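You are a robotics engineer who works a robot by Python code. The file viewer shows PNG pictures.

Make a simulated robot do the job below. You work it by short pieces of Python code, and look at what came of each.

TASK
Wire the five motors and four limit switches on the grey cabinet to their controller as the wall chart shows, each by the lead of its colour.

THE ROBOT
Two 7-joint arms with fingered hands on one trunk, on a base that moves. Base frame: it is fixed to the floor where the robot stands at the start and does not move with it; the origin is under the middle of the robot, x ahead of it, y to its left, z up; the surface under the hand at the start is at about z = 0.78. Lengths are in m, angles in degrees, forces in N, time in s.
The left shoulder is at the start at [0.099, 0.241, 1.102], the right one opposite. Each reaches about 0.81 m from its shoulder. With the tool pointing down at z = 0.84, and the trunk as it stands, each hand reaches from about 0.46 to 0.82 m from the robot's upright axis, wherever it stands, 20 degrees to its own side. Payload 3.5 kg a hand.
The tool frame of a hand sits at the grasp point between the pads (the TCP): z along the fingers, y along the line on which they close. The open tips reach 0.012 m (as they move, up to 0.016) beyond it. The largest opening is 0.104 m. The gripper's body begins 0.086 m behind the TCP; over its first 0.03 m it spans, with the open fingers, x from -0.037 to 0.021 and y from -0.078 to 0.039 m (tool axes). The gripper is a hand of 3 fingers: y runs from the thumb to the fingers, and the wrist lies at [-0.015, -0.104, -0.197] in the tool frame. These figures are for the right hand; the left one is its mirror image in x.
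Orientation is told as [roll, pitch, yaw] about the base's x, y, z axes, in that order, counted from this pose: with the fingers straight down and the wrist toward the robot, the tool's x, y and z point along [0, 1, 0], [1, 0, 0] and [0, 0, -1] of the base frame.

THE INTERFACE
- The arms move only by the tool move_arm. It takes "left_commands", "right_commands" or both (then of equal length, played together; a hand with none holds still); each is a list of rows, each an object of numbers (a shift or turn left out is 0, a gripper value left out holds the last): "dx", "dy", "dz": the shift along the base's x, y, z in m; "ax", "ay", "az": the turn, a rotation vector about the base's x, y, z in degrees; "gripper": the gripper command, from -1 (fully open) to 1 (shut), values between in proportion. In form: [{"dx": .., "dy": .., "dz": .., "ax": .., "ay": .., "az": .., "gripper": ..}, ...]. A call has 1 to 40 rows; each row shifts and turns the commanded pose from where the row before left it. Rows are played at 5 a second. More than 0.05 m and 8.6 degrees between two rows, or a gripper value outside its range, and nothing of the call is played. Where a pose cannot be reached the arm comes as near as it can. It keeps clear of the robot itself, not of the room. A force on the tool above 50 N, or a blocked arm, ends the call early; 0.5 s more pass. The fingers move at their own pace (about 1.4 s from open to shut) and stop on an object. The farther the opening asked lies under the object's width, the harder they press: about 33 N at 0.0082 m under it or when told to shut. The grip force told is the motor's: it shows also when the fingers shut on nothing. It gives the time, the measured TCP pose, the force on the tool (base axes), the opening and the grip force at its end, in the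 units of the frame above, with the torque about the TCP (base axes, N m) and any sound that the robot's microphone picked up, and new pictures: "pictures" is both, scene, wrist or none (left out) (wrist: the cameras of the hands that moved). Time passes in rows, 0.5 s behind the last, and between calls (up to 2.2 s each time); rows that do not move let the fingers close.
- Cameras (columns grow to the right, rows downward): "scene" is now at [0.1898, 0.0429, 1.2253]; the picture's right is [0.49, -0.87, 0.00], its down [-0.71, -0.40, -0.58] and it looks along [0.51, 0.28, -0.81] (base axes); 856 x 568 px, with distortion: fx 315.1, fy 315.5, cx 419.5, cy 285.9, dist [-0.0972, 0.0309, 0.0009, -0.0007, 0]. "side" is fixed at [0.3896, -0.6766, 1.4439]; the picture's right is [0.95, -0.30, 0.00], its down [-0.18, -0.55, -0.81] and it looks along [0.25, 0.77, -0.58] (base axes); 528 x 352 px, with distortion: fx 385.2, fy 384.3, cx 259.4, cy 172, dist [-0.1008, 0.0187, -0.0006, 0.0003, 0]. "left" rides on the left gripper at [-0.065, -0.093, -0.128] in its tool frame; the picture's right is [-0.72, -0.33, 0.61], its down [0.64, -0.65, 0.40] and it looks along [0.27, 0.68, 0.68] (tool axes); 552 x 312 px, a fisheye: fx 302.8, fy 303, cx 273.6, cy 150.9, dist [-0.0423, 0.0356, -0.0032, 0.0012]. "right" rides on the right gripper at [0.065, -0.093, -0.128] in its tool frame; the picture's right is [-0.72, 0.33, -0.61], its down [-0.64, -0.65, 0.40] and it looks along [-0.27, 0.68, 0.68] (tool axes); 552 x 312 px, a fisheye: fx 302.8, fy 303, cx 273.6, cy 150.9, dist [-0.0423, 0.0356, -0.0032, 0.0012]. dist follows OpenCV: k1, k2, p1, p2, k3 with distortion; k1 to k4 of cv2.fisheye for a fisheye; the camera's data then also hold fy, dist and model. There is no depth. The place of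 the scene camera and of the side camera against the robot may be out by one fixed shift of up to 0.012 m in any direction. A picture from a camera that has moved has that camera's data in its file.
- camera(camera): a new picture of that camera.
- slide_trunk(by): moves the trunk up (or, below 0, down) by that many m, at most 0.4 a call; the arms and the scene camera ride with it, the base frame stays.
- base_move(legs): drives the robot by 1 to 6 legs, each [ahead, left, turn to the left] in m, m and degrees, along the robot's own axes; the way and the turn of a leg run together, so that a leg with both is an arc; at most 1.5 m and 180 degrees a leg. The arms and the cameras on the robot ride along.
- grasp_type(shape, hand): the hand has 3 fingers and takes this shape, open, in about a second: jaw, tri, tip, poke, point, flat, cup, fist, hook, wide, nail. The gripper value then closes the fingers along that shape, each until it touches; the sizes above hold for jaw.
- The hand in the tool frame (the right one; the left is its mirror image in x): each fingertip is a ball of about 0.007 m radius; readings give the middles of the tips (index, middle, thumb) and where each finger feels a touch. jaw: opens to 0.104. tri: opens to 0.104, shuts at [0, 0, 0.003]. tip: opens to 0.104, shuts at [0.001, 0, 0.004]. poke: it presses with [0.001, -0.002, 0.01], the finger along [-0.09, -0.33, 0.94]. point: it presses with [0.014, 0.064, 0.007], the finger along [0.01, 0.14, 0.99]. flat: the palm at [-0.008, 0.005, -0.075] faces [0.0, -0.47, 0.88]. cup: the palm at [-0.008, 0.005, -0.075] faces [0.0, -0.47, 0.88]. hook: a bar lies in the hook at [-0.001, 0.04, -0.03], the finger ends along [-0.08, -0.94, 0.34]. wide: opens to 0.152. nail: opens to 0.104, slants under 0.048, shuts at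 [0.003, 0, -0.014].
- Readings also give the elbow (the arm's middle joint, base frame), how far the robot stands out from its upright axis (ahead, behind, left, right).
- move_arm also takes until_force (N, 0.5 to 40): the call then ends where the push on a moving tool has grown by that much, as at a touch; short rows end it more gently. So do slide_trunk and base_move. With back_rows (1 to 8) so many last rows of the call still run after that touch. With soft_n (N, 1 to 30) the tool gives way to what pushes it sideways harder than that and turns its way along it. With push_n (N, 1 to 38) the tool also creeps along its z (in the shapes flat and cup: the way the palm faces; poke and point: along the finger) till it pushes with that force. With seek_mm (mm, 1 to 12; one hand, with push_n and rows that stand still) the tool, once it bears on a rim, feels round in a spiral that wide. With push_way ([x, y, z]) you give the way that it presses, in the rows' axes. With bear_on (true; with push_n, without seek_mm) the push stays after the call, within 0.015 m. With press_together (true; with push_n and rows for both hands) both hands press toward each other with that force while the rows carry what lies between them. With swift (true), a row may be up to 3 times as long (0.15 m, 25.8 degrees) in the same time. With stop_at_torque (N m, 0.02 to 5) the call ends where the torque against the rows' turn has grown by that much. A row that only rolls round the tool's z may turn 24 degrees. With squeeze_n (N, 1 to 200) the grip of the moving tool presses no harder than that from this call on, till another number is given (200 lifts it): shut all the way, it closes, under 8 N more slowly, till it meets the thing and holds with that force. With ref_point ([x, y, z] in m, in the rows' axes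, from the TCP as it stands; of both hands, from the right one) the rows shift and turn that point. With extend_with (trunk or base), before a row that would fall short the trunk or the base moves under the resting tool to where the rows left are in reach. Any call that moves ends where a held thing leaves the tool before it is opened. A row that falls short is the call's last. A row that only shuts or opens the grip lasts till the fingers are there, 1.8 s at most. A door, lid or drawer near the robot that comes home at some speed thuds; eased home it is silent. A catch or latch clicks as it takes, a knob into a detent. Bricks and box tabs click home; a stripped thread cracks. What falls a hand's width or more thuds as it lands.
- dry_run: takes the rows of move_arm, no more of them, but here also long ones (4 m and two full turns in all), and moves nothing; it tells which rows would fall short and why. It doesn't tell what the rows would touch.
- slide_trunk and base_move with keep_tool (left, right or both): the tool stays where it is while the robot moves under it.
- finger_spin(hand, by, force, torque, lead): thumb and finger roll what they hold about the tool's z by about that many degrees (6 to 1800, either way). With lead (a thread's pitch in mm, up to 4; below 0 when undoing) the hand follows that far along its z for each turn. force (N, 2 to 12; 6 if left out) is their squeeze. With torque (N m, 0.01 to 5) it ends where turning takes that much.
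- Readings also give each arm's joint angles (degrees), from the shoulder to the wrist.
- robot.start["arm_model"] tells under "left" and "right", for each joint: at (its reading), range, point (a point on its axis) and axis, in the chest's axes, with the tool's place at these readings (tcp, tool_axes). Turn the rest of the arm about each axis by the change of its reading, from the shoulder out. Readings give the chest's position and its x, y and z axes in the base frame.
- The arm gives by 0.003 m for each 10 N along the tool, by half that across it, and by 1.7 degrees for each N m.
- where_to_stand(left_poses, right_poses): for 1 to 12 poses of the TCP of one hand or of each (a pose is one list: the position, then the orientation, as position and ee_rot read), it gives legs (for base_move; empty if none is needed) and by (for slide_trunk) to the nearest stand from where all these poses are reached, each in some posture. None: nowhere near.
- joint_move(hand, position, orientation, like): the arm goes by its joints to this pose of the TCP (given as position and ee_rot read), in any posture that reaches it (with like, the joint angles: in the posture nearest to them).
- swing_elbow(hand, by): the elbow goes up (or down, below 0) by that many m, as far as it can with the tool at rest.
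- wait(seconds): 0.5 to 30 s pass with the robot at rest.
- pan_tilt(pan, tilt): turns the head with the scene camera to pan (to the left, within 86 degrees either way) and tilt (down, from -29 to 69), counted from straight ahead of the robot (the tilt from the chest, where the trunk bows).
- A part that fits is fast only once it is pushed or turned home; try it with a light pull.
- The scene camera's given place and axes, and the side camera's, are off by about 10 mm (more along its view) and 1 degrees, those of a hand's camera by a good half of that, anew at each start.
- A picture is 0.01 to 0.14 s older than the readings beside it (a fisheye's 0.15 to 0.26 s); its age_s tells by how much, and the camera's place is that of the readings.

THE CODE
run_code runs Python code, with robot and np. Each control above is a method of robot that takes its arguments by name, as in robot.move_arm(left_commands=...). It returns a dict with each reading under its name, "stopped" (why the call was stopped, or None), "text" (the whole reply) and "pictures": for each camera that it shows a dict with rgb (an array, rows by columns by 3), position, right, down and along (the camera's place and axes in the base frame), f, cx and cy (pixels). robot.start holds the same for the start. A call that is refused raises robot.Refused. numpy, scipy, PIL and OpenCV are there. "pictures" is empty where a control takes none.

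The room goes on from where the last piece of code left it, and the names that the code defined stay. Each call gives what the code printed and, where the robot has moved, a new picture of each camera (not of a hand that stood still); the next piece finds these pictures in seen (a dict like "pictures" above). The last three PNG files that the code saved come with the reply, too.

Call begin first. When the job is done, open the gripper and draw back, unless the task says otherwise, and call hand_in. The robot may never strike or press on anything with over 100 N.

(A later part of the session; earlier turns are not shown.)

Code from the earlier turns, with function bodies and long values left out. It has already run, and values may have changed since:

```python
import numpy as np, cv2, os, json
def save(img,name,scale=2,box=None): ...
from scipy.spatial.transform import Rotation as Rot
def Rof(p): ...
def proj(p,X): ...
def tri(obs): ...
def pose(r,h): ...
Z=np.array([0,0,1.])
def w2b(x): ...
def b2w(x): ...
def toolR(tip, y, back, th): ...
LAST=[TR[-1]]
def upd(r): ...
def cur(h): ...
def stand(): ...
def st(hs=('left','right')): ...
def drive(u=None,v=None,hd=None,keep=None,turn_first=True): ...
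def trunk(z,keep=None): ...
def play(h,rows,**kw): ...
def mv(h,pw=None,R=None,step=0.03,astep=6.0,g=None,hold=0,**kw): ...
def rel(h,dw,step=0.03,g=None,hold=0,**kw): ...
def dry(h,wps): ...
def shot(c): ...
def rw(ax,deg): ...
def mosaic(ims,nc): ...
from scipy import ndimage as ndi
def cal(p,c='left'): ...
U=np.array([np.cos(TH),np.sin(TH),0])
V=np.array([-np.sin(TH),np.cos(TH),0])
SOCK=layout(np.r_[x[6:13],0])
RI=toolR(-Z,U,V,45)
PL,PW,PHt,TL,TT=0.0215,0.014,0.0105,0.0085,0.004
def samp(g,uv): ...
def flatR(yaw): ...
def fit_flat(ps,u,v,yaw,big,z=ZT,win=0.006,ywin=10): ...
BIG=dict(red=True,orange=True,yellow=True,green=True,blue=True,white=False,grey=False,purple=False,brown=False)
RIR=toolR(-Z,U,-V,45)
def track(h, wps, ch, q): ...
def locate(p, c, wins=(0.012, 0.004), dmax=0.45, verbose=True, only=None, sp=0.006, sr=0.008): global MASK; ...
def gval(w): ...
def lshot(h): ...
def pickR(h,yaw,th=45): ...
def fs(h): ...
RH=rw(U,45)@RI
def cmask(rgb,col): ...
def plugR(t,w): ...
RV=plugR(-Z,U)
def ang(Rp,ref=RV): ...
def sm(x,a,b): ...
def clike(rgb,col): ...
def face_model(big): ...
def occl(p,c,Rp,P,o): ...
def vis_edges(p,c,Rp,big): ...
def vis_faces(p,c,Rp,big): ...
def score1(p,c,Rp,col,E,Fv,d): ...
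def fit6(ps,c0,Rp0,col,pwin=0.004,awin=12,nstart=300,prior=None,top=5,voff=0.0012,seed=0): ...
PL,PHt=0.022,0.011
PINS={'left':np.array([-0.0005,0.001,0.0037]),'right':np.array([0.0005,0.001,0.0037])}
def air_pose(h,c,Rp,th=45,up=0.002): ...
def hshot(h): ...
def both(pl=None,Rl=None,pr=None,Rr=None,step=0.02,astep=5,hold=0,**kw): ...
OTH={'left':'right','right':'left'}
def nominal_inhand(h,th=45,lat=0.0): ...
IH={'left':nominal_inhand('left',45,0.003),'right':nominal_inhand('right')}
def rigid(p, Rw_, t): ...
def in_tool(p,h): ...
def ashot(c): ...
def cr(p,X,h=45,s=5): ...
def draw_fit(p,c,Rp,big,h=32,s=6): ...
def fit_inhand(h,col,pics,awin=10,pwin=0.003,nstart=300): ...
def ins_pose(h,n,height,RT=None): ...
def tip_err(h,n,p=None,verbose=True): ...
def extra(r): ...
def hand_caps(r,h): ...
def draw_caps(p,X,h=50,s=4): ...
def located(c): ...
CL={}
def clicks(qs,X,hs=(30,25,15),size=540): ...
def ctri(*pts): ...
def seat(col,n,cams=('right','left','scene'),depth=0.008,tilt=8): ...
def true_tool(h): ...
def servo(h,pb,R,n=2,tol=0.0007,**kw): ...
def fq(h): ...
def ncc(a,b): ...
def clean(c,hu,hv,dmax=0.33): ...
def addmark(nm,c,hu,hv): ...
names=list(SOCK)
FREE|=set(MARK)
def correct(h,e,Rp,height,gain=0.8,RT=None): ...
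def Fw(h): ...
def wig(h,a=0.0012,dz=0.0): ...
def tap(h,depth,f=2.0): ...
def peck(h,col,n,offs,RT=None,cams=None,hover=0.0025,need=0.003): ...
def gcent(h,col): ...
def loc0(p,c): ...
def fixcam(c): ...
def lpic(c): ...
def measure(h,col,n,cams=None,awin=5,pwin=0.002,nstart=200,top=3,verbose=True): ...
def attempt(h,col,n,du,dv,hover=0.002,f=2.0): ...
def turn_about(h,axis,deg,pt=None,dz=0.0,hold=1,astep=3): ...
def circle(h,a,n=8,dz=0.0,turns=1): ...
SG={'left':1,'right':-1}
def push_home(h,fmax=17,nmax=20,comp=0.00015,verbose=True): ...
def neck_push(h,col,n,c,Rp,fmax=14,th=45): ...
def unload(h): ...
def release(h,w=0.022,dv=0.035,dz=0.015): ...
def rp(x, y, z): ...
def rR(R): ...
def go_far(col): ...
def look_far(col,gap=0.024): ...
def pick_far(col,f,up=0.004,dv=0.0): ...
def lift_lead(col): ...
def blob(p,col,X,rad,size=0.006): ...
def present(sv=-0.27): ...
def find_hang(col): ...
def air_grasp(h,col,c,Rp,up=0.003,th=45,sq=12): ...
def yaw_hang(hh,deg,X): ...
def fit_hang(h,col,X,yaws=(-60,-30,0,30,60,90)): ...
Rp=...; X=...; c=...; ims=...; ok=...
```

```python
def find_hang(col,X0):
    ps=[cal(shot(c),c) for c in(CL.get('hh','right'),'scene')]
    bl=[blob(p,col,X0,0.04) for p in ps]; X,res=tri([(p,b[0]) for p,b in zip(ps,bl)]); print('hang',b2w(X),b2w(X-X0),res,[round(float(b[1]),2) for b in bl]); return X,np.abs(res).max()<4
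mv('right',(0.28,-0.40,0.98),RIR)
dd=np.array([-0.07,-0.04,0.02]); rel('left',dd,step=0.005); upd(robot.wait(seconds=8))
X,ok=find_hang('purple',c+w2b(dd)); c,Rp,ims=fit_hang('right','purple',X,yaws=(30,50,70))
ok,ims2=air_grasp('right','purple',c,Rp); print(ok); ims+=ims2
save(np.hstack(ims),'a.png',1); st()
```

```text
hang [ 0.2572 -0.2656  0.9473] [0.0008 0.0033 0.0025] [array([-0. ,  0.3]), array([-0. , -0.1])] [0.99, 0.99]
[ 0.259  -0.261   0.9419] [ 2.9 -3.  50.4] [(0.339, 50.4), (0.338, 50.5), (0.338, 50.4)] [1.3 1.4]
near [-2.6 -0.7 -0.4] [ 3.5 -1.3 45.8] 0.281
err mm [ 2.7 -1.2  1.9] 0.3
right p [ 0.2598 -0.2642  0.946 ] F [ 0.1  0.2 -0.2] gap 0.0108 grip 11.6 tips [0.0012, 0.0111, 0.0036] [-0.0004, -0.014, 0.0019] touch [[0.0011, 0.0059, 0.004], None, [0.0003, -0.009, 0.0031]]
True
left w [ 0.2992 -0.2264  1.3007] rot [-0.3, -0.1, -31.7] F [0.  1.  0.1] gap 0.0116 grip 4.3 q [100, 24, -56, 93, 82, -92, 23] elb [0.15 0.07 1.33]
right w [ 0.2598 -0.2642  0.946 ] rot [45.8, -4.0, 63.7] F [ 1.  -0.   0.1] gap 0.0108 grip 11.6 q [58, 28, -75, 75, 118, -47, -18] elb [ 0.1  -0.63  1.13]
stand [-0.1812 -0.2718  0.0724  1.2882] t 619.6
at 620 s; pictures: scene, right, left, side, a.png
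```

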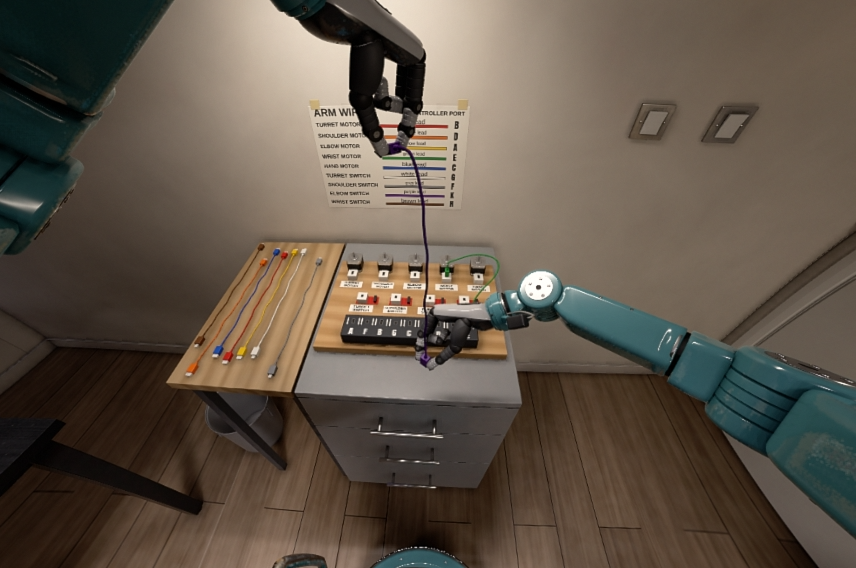

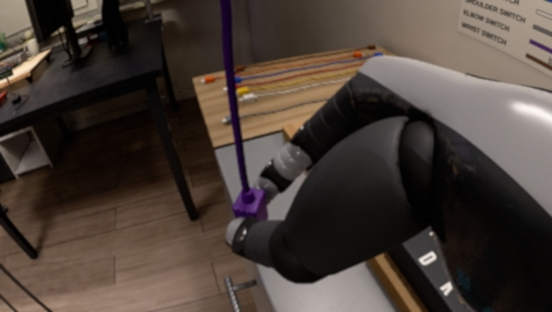

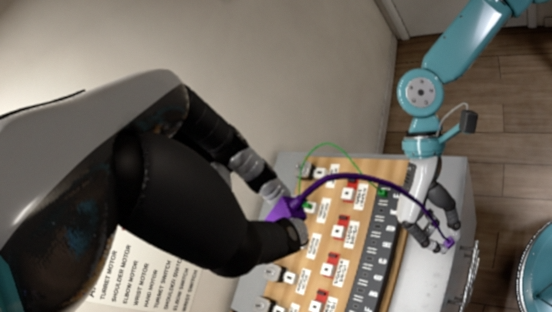

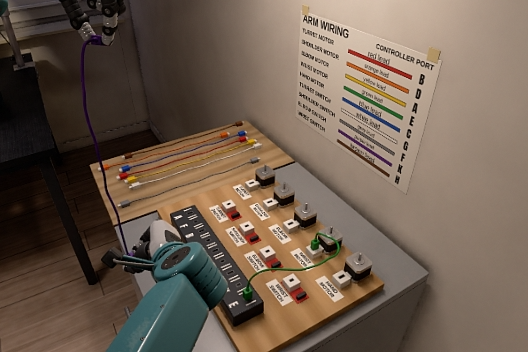

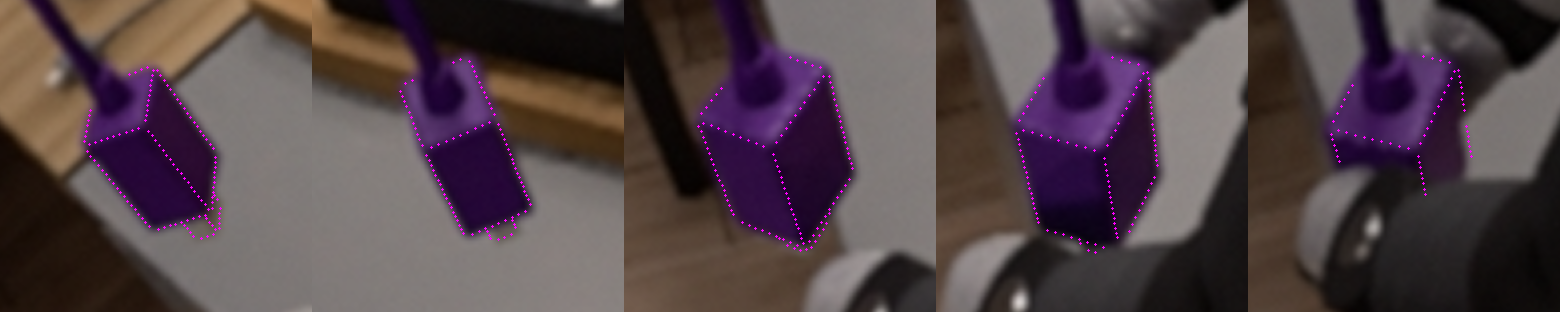

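```python
RHR=rw(U,-45)@RIR
def swap_down(sv):
    both((0.30,sv+0.11,1.15),rw(U,20)@RI,(0.30,sv-0.10,1.08),RIR,step=0.015,astep=4)
    both((0.30,sv+0.06,1.05),RI,(0.30,sv-0.10,1.20),rw(U,-25)@RIR,step=0.015,astep=4)
    both((0.30,sv-0.02,0.975),RI,(0.30,sv-0.09,1.29),RHR,step=0.012,astep=4,hold=2); fs('right')
    play('left',[{'gripper':gval(0.030)},{'dx':0.}]); rel('left',(0,0.03,0.0),step=0.01); mv('left',(0.30,sv+0.13,0.99),RI); upd(robot.wait(seconds=9)); fs('right')
swap_down(-0.27); CL['hh']='left'
X,ok=find_hang('purple',cur('right')[0]+w2b([0,0.057,-0.345]))
if ok:
    c,Rp,ims=fit_hang('left','purple',X); save(np.hstack(ims),'a.png',1)
st()
```

```text
right p [ 0.2998 -0.3598  1.2881] F [ 0.3 -0.  -0.1] gap 0.0098 grip 11.9 tips [0.0012, 0.0111, 0.0036] [-0.0002, -0.0141, 0.0028] touch [[0.0008, 0.0063, 0.0039], None, [0.0002, -0.0099, 0.0033]]
right p [ 0.2996 -0.3599  1.2883] F [ 0.1  0.  -0.2] gap 0.0102 grip 12.1 tips [0.0011, 0.01, 0.0035] [0.0019, -0.0136, 0.0027] touch [[0.0023, 0.006, 0.0042], None, [0.0012, -0.0093, 0.0023]]
hang [ 0.3028 -0.2999  0.9544] [0.0032 0.003  0.0111] [array([0.2, 1.5]), array([ 0.1, -0.7])] [0.99, 1.0]
[ 0.3028 -0.3003  0.956 ] [-23.5  -0.9 -24.5] [(0.307, -24.5), (0.307, -24.4), (0.307, -24.5), (0.11, 61.7)] [-1.6  1.8]
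left w [ 0.3021 -0.2443  0.9604] rot [-44.8, -0.2, 12.8] F [ 0.2 -0.6  0.6] gap 0.03 grip 0.1 q [44, 38, -65, 106, 31, -38, 85] elb [0.04 0.13 1.1 ]
right w [ 0.2996 -0.3599  1.2883] rot [-0.2, 0.0, 13.3] F [ 0.2  0.4 -0.5] gap 0.0102 grip 11.7 q [116, 28, -78, 102, 78, -97, 72] elb [ 0.12 -0.63  1.4 ]
stand [-0.1812 -0.2718  0.0724  1.2878] t 643.7
at 644 s; pictures: scene, right, left, side, a.png
```

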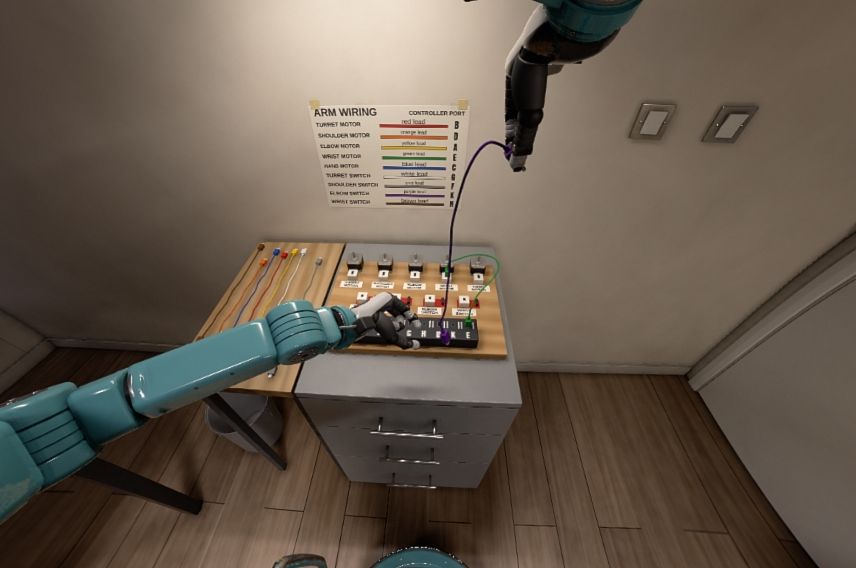

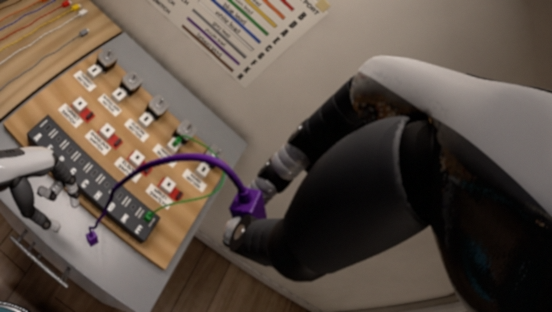

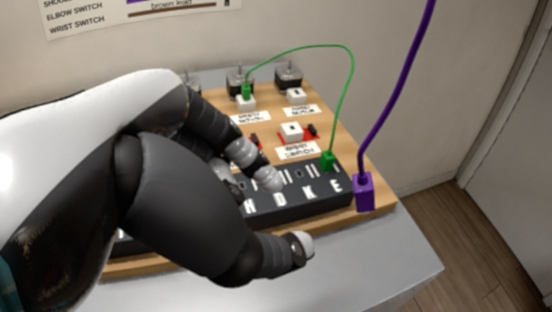

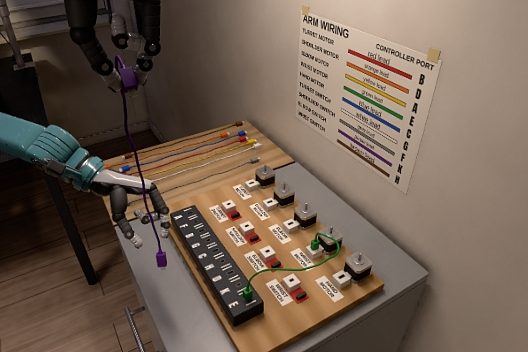

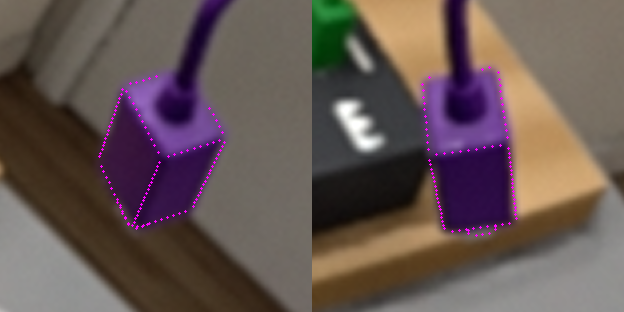

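```python
ok,ims=air_grasp('left','purple',c,Rp); print(ok)
def mutual(col,sv):
    both((0.30,sv+0.07,1.02),RI,(0.30,sv-0.09,1.16),rw(U,-20)@RIR,step=0.015,astep=4) if cur('right')[0][2]>1.2 else both((0.30,sv+0.09,1.16),rw(U,20)@RI,(0.30,sv-0.07,1.02),RIR,step=0.015,astep=4)
    both((0.32,sv+0.05,1.07),RI,(0.30,sv-0.05,1.01),RIR,hold=4); A=[ashot('left'),ashot('right'),ashot('scene')]
    both((0.30,sv+0.05,1.01),RI,(0.32,sv-0.05,1.07),RIR,hold=4); B=[ashot('right'),ashot('left'),ashot('scene')]
    return fit_inhand('left',col,A,nstart=500)+fit_inhand('right',col,B,nstart=500)
if ok: ims2=mutual('purple',-0.27); save(mosaic(ims2,6),'b.png',0.8); fs('left'); fs('right')
if ims: save(np.hstack(ims),'a.png',0.7)
```

```text
near [-0.9 -0.4 -0.8] [-24.7   0.3 -25.2] 0.282
err mm [0.3 0.  0.8] 0.294
left p [ 0.3035 -0.2961  0.9572] F [-0.3  0.3 -0.1] gap 0.0091 grip 12.2 tips [-0.0021, 0.0106, 0.0043] [-0.0003, -0.0151, 0.002] touch [[-0.0019, 0.0038, 0.0037], None, [-0.0005, -0.0103, 0.0025]]
True
left in hand: centre (uvz mm from TCP) [-0.6 -3.5 -2.3] angles [1.7 3.3 0.1] tip [ -1.7  -2.9 -21.8] [0.135, 0.127, 0.123, 0.091] [-0.4 -0.1 -0.2  0.9]
right in hand: centre (uvz mm from TCP) [ 0.8  1.8 -3.7] angles [-7.3 -3.1 -0.4] tip [  1.9  -0.7 -23. ] [0.197, 0.195, 0.195, 0.194] [ 0.1 -0.7 -0.2 -0.1]
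left p [ 0.3002 -0.2203  1.0084] F [-0.2 -0.1  0. ] gap 0.0081 grip 11.9 tips [-0.0021, 0.0106, 0.0043] [-0.0006, -0.0144, 0.0036] touch [[-0.0023, 0.0058, 0.0042], None, [-0.0012, -0.009, 0.0032]]
right p [ 0.3208 -0.3222  1.0699] F [ 0.3 -0.2  0.1] gap 0.0088 grip 11.8 tips [0.0011, 0.0106, 0.0043] [0.0002, -0.013, 0.0026] touch [[0.0016, 0.0069, 0.0045], None, [-0.0002, -0.008, 0.0031]]
at 658 s; pictures: scene, right, left, side, b.png, a.png
```

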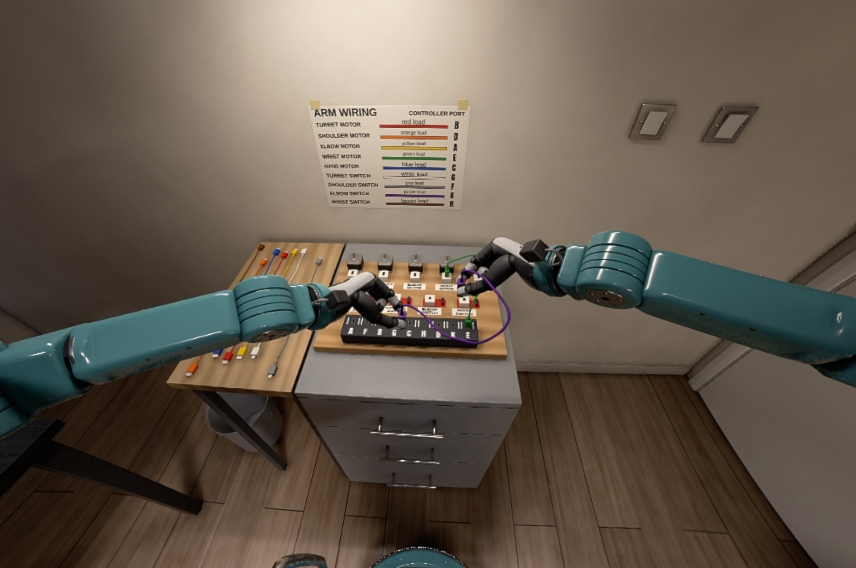

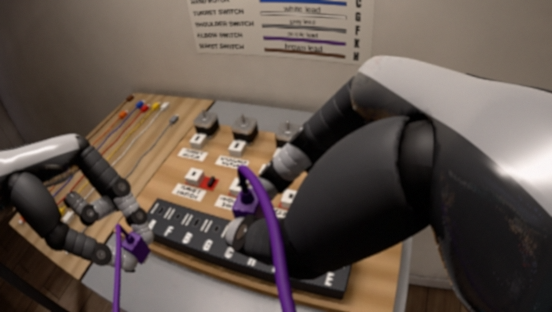

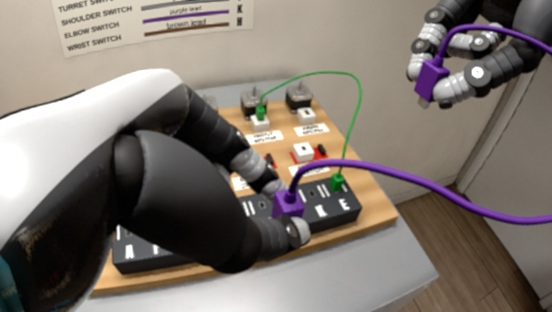

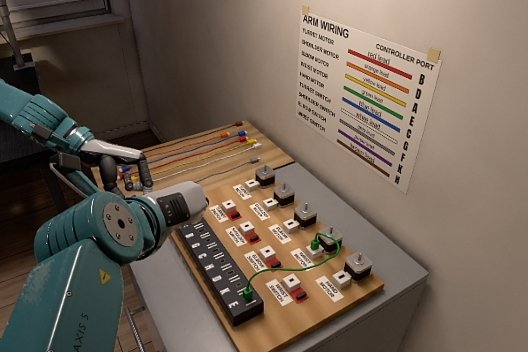

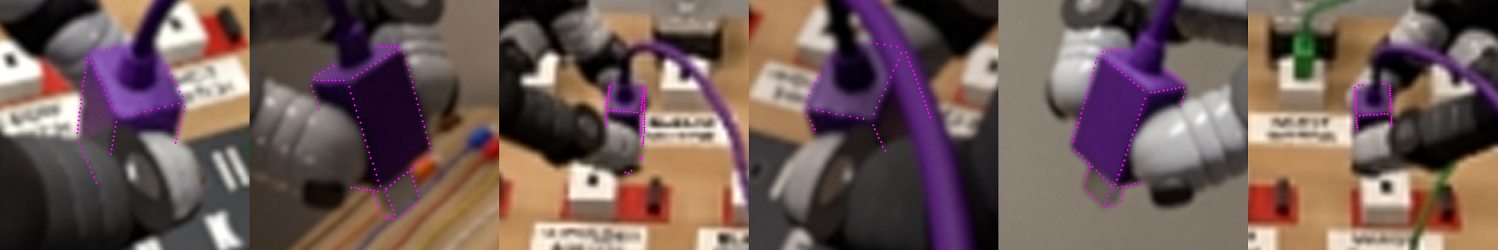

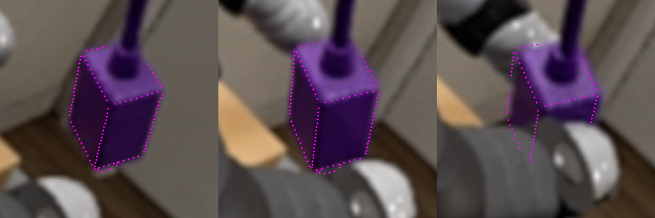

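```python
WOFF={'left':np.zeros(3),'right':w2b([0.0007,0.0014,0.0]),'scene':w2b([0.0004,0,0.0004])}
def loc0(p,c):
    p2=dict(p); p2['position']=p['position']+WOFF[c]
    return locate(p2,c,wins=(0.005,0.003),dmax=0.7 if c=='scene' else 0.36,verbose=False,only=[m for m in names if m in FREE],sp=0.0012,sr=0.002)
def true_tool(h):
    p=ashot(h); q,x,k=loc0(p,h); tp,tR=pose(p['rd'],h); D=Rof(q)@Rof(p).T
    return q['position']+D@(tp-p['position']),D@tR
def to_stand(u,v,z):
    s=stand(); both(rp(0.47,0.08,1.11),rR(RI),rp(0.47,-0.08,1.11),rR(RIR),step=0.02)
    drive(u,v,0); both(rp(0.45,0.08,1.03+s[3]-z),RI,rp(0.45,-0.08,1.03+s[3]-z),RIR); trunk(z); upd(robot.pan_tilt(pan=0,tilt=45)); st()
def watchR(h,yaw=10,th=30): return rw(Z,-SG[h]*yaw)@toolR(-Z,U,SG[h]*V,th)
def safe(h,pw,R,step=0.012,f=5):
    d=dry(h,[(pw,R)])['text']
    if not d.startswith('every'): print(d[:200]); return False
    r=mv(h,pw,R,step=step,astep=4,until_force=f)
    return not r['stopped']
def hover(h,col,n,wpos,wR=None,RT=None,ht=0.014):
    o=OTH[h]; pw,R=ins_pose(h,n,ht,RT); wR=watchR(o) if wR is None else wR
    if not(safe(o,np.array(wpos),wR) and safe(h,pw+[0,0,0.012],R)): return None
    upd(robot.wait(seconds=0.6)); fixcam(o); safe(h,pw,R); rel(h,(0,0,0),hold=2)
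    out=measure(h,col,n,awin=8,pwin=0.003,nstart=500); print('elbows',LAST[0]['left_elbow'][2],LAST[0]['right_elbow'][2]); return out
to_stand(-0.075,-0.29,1.19)
pw,R=ins_pose('right','K',0.06)
both((0.42,-0.20,0.96),watchR('left'),pw+[0,0,0.03],R); st()
e,Rp,ims=hover('right','purple','K',(0.425,-0.215,0.905)); save(np.hstack(ims),'a.png',1.1)
```

```text
left w [ 0.3809 -0.2122  1.0303] rot [-44.9, 0.3, 13.2] F [-0.   0.7 -1. ] gap 0.0081 grip 11.6 q [52, 49, -43, 134, 51, -64, 84] elb [0.16 0.17 1.05]
right w [ 0.3809 -0.3707  1.0302] rot [45.2, 0.2, 13.2] F [ 1.2 -0.2  0.6] gap 0.0088 grip 11.8 q [53, 51, -45, 134, 51, -62, 86] elb [ 0.16 -0.75  1.06]
stand [-0.0696 -0.2919  0.2724  1.1898] t 664.5
left w [ 0.4199 -0.2003  0.9597] rot [-60.0, -0.4, 3.2] F [ 0.  -0.7 -0.5] gap 0.0081 grip 11.7 q [42, 50, -45, 110, 84, -34, 43] elb [0.13 0.17 1.03]
right w [ 0.4279 -0.3255  0.9493] rot [52.2, 2.8, 13.7] F [-0.2 -0.8  0.2] gap 0.0089 grip 11.6 q [46, 40, -50, 116, 45, -48, 80] elb [ 0.16 -0.71  1.  ]
stand [-0.0696 -0.2919  0.2724  1.1898] t 666.7
fix left 10 [0.4 1.5 0.5]
right K tip [-1.1  2.7 14.8] was [ 1.7  0.6 13. ] top [ 0.1  0.1 45.2] ang [5.  2.2 4.2] [25, -1, 27] 0.131
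elbows 0.9987 0.9815
at 675 s; pictures: scene, right, left, side, a.png
```

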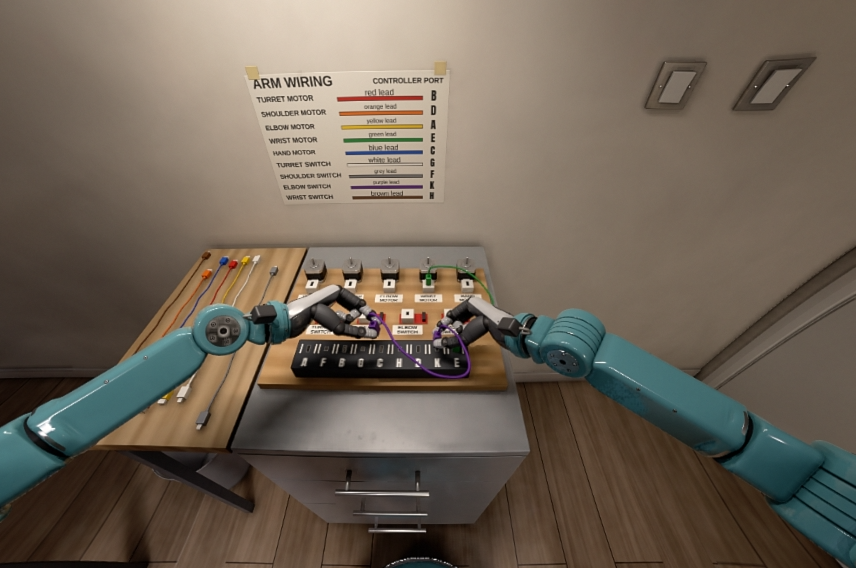

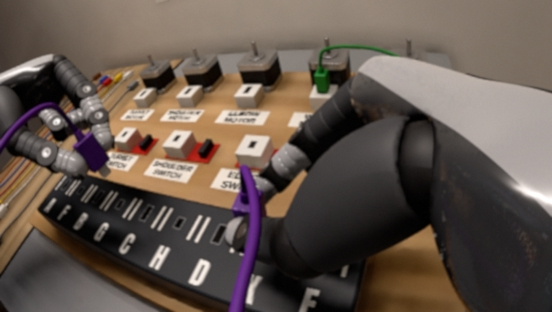

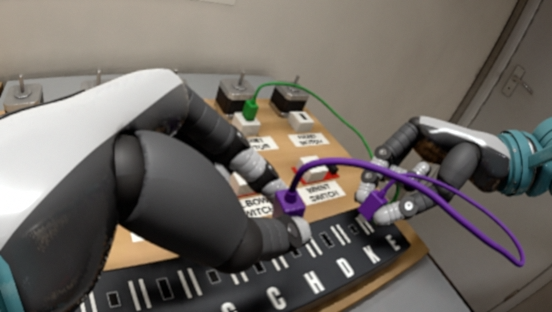

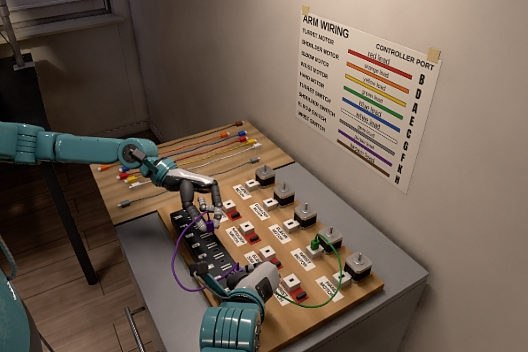

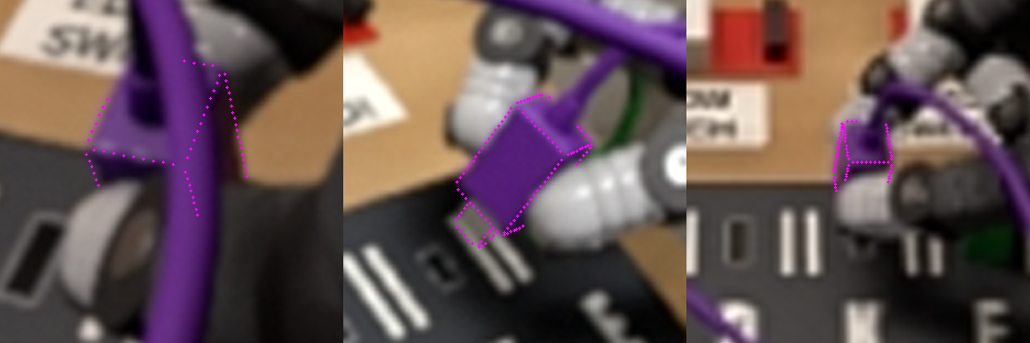

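```python
def toph(e,Rp): return (e[2]-Rp[2,0]*(PL+TL))*1000
def align(h,col,n,e,Rp,du=0,dv=0,RT=None,hov=0.0025,nmax=5):
    RT_=RV if RT is None else RT; ims=None
    for j in range(nmax):
        er=e-[du*1e-3,dv*1e-3,0]; a=np.degrees(Rot.from_matrix(RT_@Rp.T).magnitude())
        if np.abs(er[:2]).max()<0.0006 and a<3.5 and 0.0007<e[2]<0.005: break
        if e[2]<0.001: rel(h,(0,0,hov+0.001-e[2]),step=0.003,hold=1); er=er+[0,0,hov+0.001-e[2]]
        g=0.85 if j==0 else 0.7
        correct(h,np.r_[er[:2]*g,er[2]],Rp,hov+(0.001 if e[2]>0.008 else 0),gain=0.75 if a>=3 else 0,RT=RT)
        e,Rp,ims=measure(h,col,n,nstart=120,top=2)
    return e,Rp
def work(h,zgoal,amp=0.0015,tw=7,fl=2.5):
    log=[]
    for step in('t-','t+','t0','c','t+2','t-2','t0b','c'):
        if cur(h)[0][2]<zgoal and Fw(h)[2]>fl: break
        for k in range(4):
            if Fw(h)[2]>=fl: break
            rel(h,(0,0,-0.001),hold=3)
        if cur(h)[0][2]<zgoal: break
        if step=='c': circle(h,amp)
        else: turn_about(h,Z,{'t-':-tw,'t+':2*tw,'t0':-tw,'t+2':tw,'t-2':-2*tw,'t0b':tw}[step],hold=3); CL['tw']=CL.get('tw',0)+{'t-':-tw,'t+':2*tw,'t0':-tw,'t+2':tw,'t-2':-2*tw,'t0b':tw}[step]
        log.append((step,round(cur(h)[0][2]*1e3,1),round(float(Fw(h)[2]),1)))
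    if CL.get('tw'): turn_about(h,Z,-CL['tw'],hold=3)
    CL['tw']=0; print('work',log)
def enter(h,col,n,e,Rp,RT=None,offs=((0,0),(0,0.7),(0,-0.7))):
    for du,dv in offs:
        e,Rp=align(h,col,n,e,Rp,du,dv,RT); z0=cur(h)[0][2]; t0=toph(e,Rp)
        d,s_=tap(h,e[2]+0.009,2.5); e,Rp,ims=measure(h,col,n,nstart=200,top=2,pwin=0.003); t=toph(e,Rp); print('tap went %.1f, top by readings %.1f, by sight %.1f'%(d*1e3,t0-d*1e3,t),Fw(h).round(1))
        t=0.65*t+0.35*(t0-d*1e3)
        if t<26.5: return True,e,Rp,ims
        if t<30.0:
            work(h,cur(h)[0][2]-(t-26.0)*1e-3); e,Rp,ims=measure(h,col,n,nstart=200,top=2,pwin=0.003)
            if toph(e,Rp)<26.7: return True,e,Rp,ims
        unload(h); rel(h,(0,0,0.004),step=0.002,hold=2); e,Rp,ims=measure(h,col,n,nstart=200,top=2,pwin=0.003)
    return False,e,Rp,ims
ok,e,Rp,ims=enter('right','purple','K',e,Rp); print(ok)
if ok: sn=push_home('right',fmax=14)
e,Rp,ims2=measure('right','purple','K',pwin=0.003)
save(mosaic(ims+ims2,6),'a.png',0.8)
```

```text
right K tip [ 1.  -0.1  4.8] was [ 0.2 -0.2  5. ] top [ 1.2 -0.8 35.3] ang [1.3 0.2 4.1] [31, -1, 27] 0.218
right K tip [ 0.8 -2.4  2.1] was [-0.8  0.2  2.6] top [-0.2 -0.9 32.5] ang [-2.7 -1.8 -1. ] [31, -1, 27] 0.148
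right K tip [-0.6 -1.   2.3] was [-1.4 -1.4  3.1] top [-0.7 -0.3 32.8] ang [-1.4 -0.2 -2.3] [30, -1, 27] 0.178
right K tip [ 0.3 -0.7  2.1] was [ 0.3 -0.9  1.6] top [ 0.   0.3 32.6] ang [-1.9 -0.6 -1.6] [30, -1, 27] 0.161
right K tip [ 0.4 -0.2  3.1] was [ 2.5 -0.   2.7] top [ 0.1  1.2 33.6] ang [-2.5 -0.6 -2.8] [31, -1, 27] 0.218
right K tip [ 0.8 -0.8 -0.2] was [-0.3  1.7 -0.5] top [ 0.4  0.9 30.3] ang [-3.3 -0.9 -3. ] [30, -1, 27] 0.167
tap went 3.4, top by readings 30.2, by sight 30.3 [ 0.9 -2.   3.1]
right K tip [-0.6  1.1 10.2] was [ 0.3 -1.8 12.2] top [-1.   2.8 40.7] ang [-3.2 -0.9 -2.6] [29, -1, 27] 0.2
right K tip [-0.   1.9  4.5] was [-2.5  1.5  3.5] top [ 0.3  0.9 35. ] ang [1.9 0.6 1.4] [30, -1, 27] 0.134
right K tip [-0.4  1.4  3.7] was [2.9 0.5 3.4] top [-0.  -0.4 34.1] ang [3.4 0.6 2.1] [30, -1, 27] 0.234
right K tip [ 0.6 -0.7  2.1] was [-0.4  1.4  0.6] top [-0.   0.1 32.6] ang [-1.5 -1.   2.3] [30, -1, 27] 0.176
right K tip [ 0.3 -0.6  2.6] was [-0.5  0.3  4.9] top [-0.2  0.6 33.1] ang [-2.4 -1.   1.5] [30, -1, 27] 0.205
right K tip [-0.1 -0.2  2.8] was [0.2 0.5 1. ] top [-0.6  1.  33.3] ang [-2.2 -0.8 -0.2] [30, -1, 27] 0.163
right K tip [ 0.9 -0.5 -0.1] was [-0.1  1.1 -0. ] top [ 0.3  0.5 30.4] ang [-2.  -1.2 -1.4] [30, -1, 28] 0.151
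tap went 2.2, top by readings 31.1, by sight 30.4 [ 1.4 -0.3  3. ]
right K tip [-0.4  1.1  9.6] was [-0.6 -2.1 10.2] top [-0.6  2.1 40.1] ang [-1.7 -0.5 -4.7] [29, -1, 27] 0.138
right K tip [-1.4  1.2  4. ] was [ 0.5 -0.4  4.5] top [-0.5 -0.4 34.5] ang [2.9 1.7 1.1] [30, -1, 27] 0.212
right K tip [0.1 0.1 2.3] was [-0.4  2.2  2.4] top [-0.1 -0.5 32.7] ang [ 1.1 -0.3  3.4] [30, -1, 27] 0.219
right K tip [ 0.5 -0.4  3. ] was [-0.9  0.   3. ] top [ 0.2 -0.1 33.5] ang [-0.5 -0.5 -2. ] [31, -1, 27] 0.169
right K tip [ 1.1 -1.4 -0.4] was [ 0.4 -2.7 -0.6] top [ 0.5 -1.2 30.1] ang [-0.5 -1.2  0.1] [31, -1, 27] 0.174
tap went 3.8, top by readings 29.7, by sight 30.1 [-0.5 -0.4  3.2]
work [('t-', np.float64(858.1), 2.6), ('t+', np.float64(857.8), 2.9), ('t0', np.float64(857.9), 2.9), ('c', np.float64(858.2), 2.6), ('t+2', np.float64(857.8), 3.0), ('t-2', np.float64(857.1), 3.0), ('t0b', np.float64(857.3), 2.7), ('c', np.float64(857.5), 2.8)]
right K tip [ 0.7 -0.1 -0.8] was [ 1.3 -1.4 -1.2] top [ 0.3 -0.9 29.7] ang [ 1.6 -0.7  2.4] [30, -1, 28] 0.169
right K tip [-0.2 -1.1  4.8] was [-0.4 -0.8  5.1] top [-0.6 -1.2 35.3] ang [ 0.  -0.7  3.1] [30, -1, 27] 0.157
False
right K tip [-0.4 -1.3  4.8] was [-0.2 -1.1  4.8] top [-0.6 -1.2 35.3] ang [-0.3 -0.3  2.8] [30, -1, 27] 0.152
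at 723 s; pictures: scene, right, side, a.png
```

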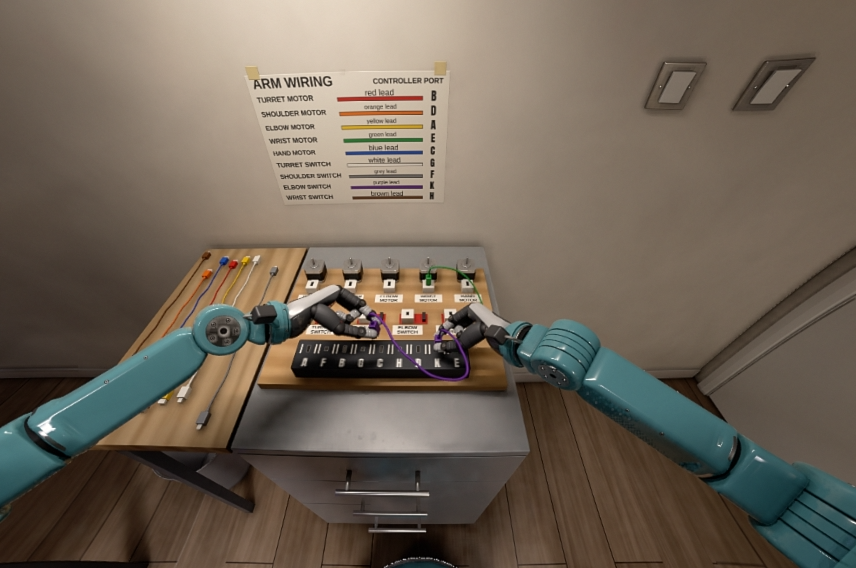

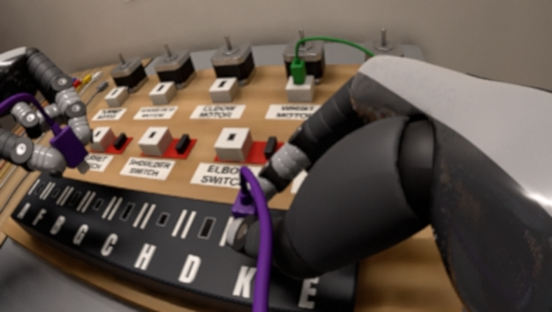

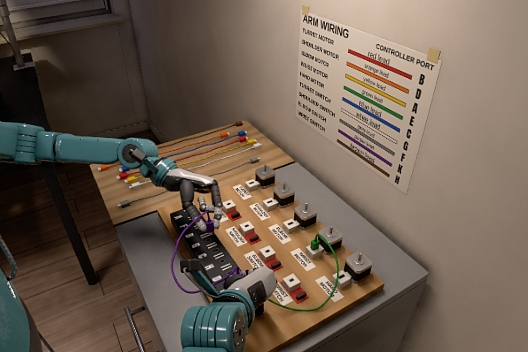

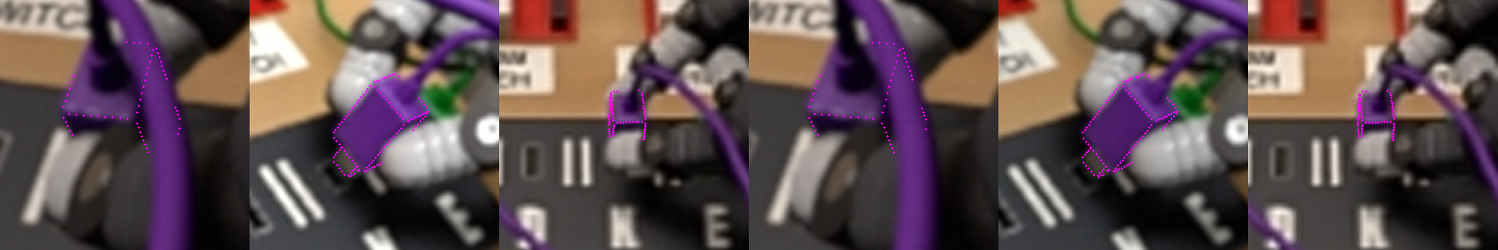

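```python
import inspect
print(stand(), b2w(cur('right')[0]), b2w(cur('left')[0]))
```

```text
[-0.0696 -0.2919  0.2724  1.1903] [ 0.425  -0.3292  0.8637] [ 0.4254 -0.2147  0.9035]
at 723 s; pictures: none, as the robot has not moved
```

```python
e,Rp,ims=measure('right','purple','K',nstart=300)
save(mosaic(ims) if True else None,'m.png')
for c in ('left','scene'):
    p=robot.camera(camera=c)['pictures'][c]
    q=proj(p,w2b(SOCK['K']))
    print(c,q)
    x,y=int(np.ravel(q)[0]),int(np.ravel(q)[1])
    im=p['rgb'][max(0,y-70):y+50,max(0,x-90):x+90]
    save(im,c+'_z.png',5)
fq('right')
print(IH['right'][0]*1e3)
```

```text
right K tip [-0.4 -1.2  4.8] was [-0.4 -1.3  4.8] top [-0.6 -1.1 35.3] ang [-0.3 -0.4  2.8] [30, -1, 27] 0.155
Traceback (most recent call last):
  File "code96", line 2, in <module>
    save(mosaic(ims) if True else None,'m.png')
         ~~~~~~^^^^^
TypeError: mosaic() missing 1 required positional argument: 'nc'
at 723 s; pictures: none, as the robot has not moved
```

```python
save(mosaic(ims,3),'m.png')
for c in ('left','scene'):
    p=robot.camera(camera=c)['pictures'][c]
    q=proj(p,w2b(SOCK['K']))
    print(c,q)
    x,y=int(np.ravel(q)[0]),int(np.ravel(q)[1])
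    im=p['rgb'][max(0,y-70):y+50,max(0,x-90):x+90]
    save(im,c+'_z.png',5)
fq('right')
print(IH['right'][0]*1e3)
```

```text
left [[347.0479 229.1544]]
scene [[439.0462 350.5202]]
[ 0.425  -0.3292  0.8637] F [0.4 0.6 0.3] gap 0.0084 grip 11.6 x 0.0011 0.0005 
[-0.6063  1.2811  3.7581]
at 723 s; pictures: m.png, left_z.png, scene_z.png
```

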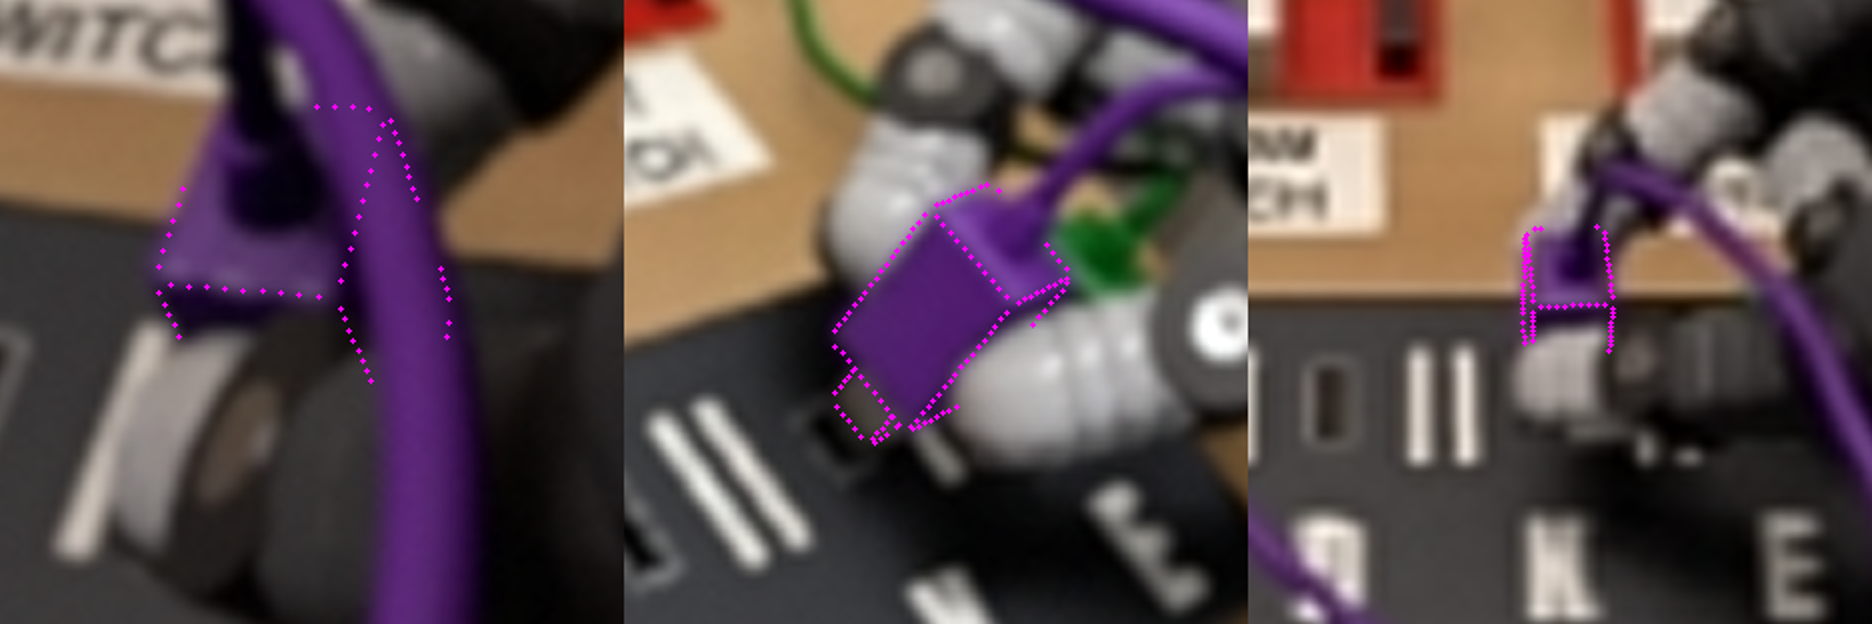

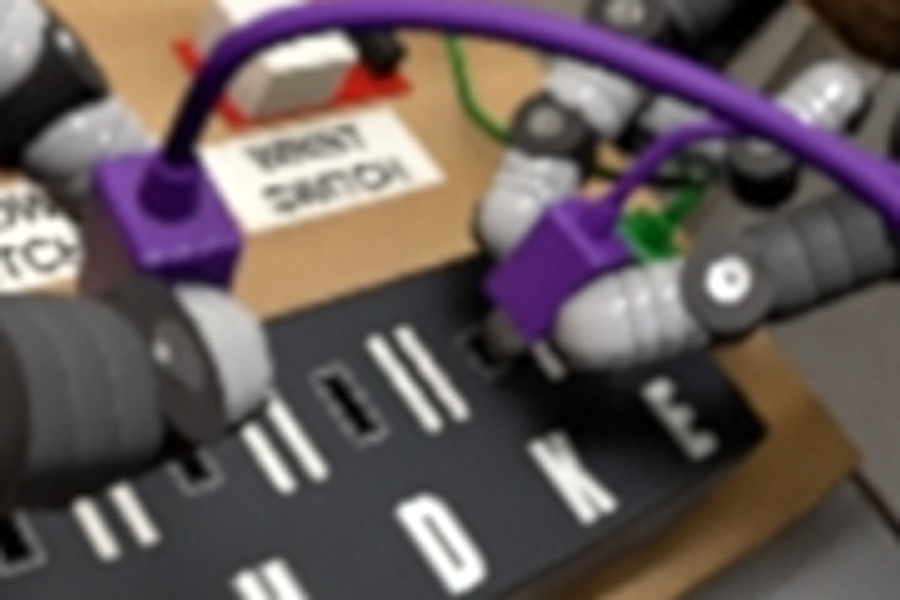

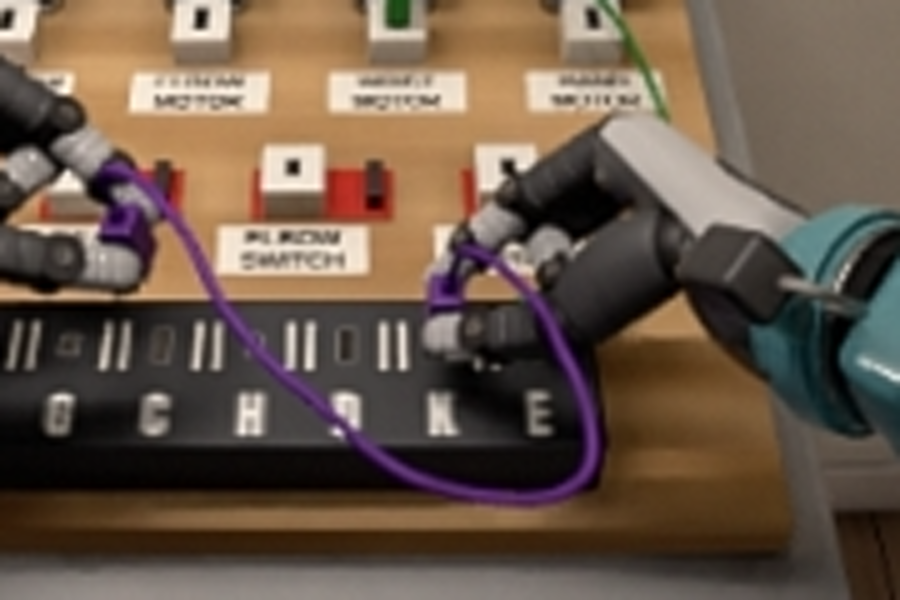

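```python
ok,e,Rp,ims=enter('right','purple','K',e,Rp,None,offs=((-0.6,1.0),(-0.6,2.0)))
print(ok); save(mosaic(ims,3),'m.png',1); fq('right')
```

```text
right K tip [0.4 0.2 2.9] was [2.1 2.  4.7] top [ 0.1  0.6 33.4] ang [-0.9 -0.5  0.5] [31, -1, 27] 0.222
right K tip [-0.3 -0.1  2.9] was [-1.3  0.1  0.8] top [-0.6  1.1 33.4] ang [-2.1 -0.6 -1.7] [30, -1, 27] 0.163
right K tip [-0.1  0.6  3. ] was [-0.1  0.8  3.1] top [-0.7  2.  33.5] ang [-2.6 -1.1 -1.5] [30, -1, 27] 0.153
right K tip [-1.4 -0.4 -0.9] was [-0.5  0.2  1.2] top [-1.1  1.  29.6] ang [-2.6  0.6 -2.3] [30, -1, 27] 0.208
tap went 1.4, top by readings 32.1, by sight 29.6 [ 1.1 -1.5  2.8]
right K tip [0.  1.3 7.1] was [-1.5  0.4  6.2] top [-0.6  2.8 37.6] ang [-2.8 -1.2 -1.6] [30, -1, 27] 0.165
right K tip [-0.7  0.7  3.4] was [2.5 0.8 3. ] top [-0.5  1.3 33.9] ang [-1.1  0.2 -1.9] [30, -1, 27] 0.246
right K tip [-2.2  3.   2.1] was [-2.5  1.2  1.7] top [-0.9  2.3 32.6] ang [1.4 2.3 1.3] [30, -1, 27] 0.216
right K tip [-0.9  2.7  2.5] was [-3.   5.2  1.8] top [-0.3  2.3 33. ] ang [0.7 1.1 0.3] [30, -1, 27] 0.139
right K tip [-0.3  1.   2.4] was [ 1.3 -2.4  4.3] top [-0.1  0.9 32.9] ang [ 0.2  0.3 -0.8] [30, -1, 27] 0.223
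right K tip [-0.2  1.9  3.1] was [-1.7  4.4  0.9] top [-0.1  1.4 33.6] ang [1.  0.3 0.3] [30, -1, 27] 0.177
right K tip [-0.6  2.3 -0.6] was [-0.4  2.5  0.2] top [ 0.1  0.9 29.9] ang [2.6 1.1 4.1] [30, -1, 27] 0.172
tap went 2.1, top by readings 31.5, by sight 29.9 [-0.8 -0.1  3.2]
right K tip [0.7 2.4 8.7] was [-0.7  2.2  7.6] top [ 0.9  0.9 39.2] ang [2.9 0.3 3.5] [30, -1, 27] 0.096
False
[ 0.4264 -0.3254  0.868 ] F [ 0.3  0.2 -0.1] gap 0.0084 grip 11.9 x 0.0011 0.0005
at 745 s; pictures: scene, right, side, m.png
```

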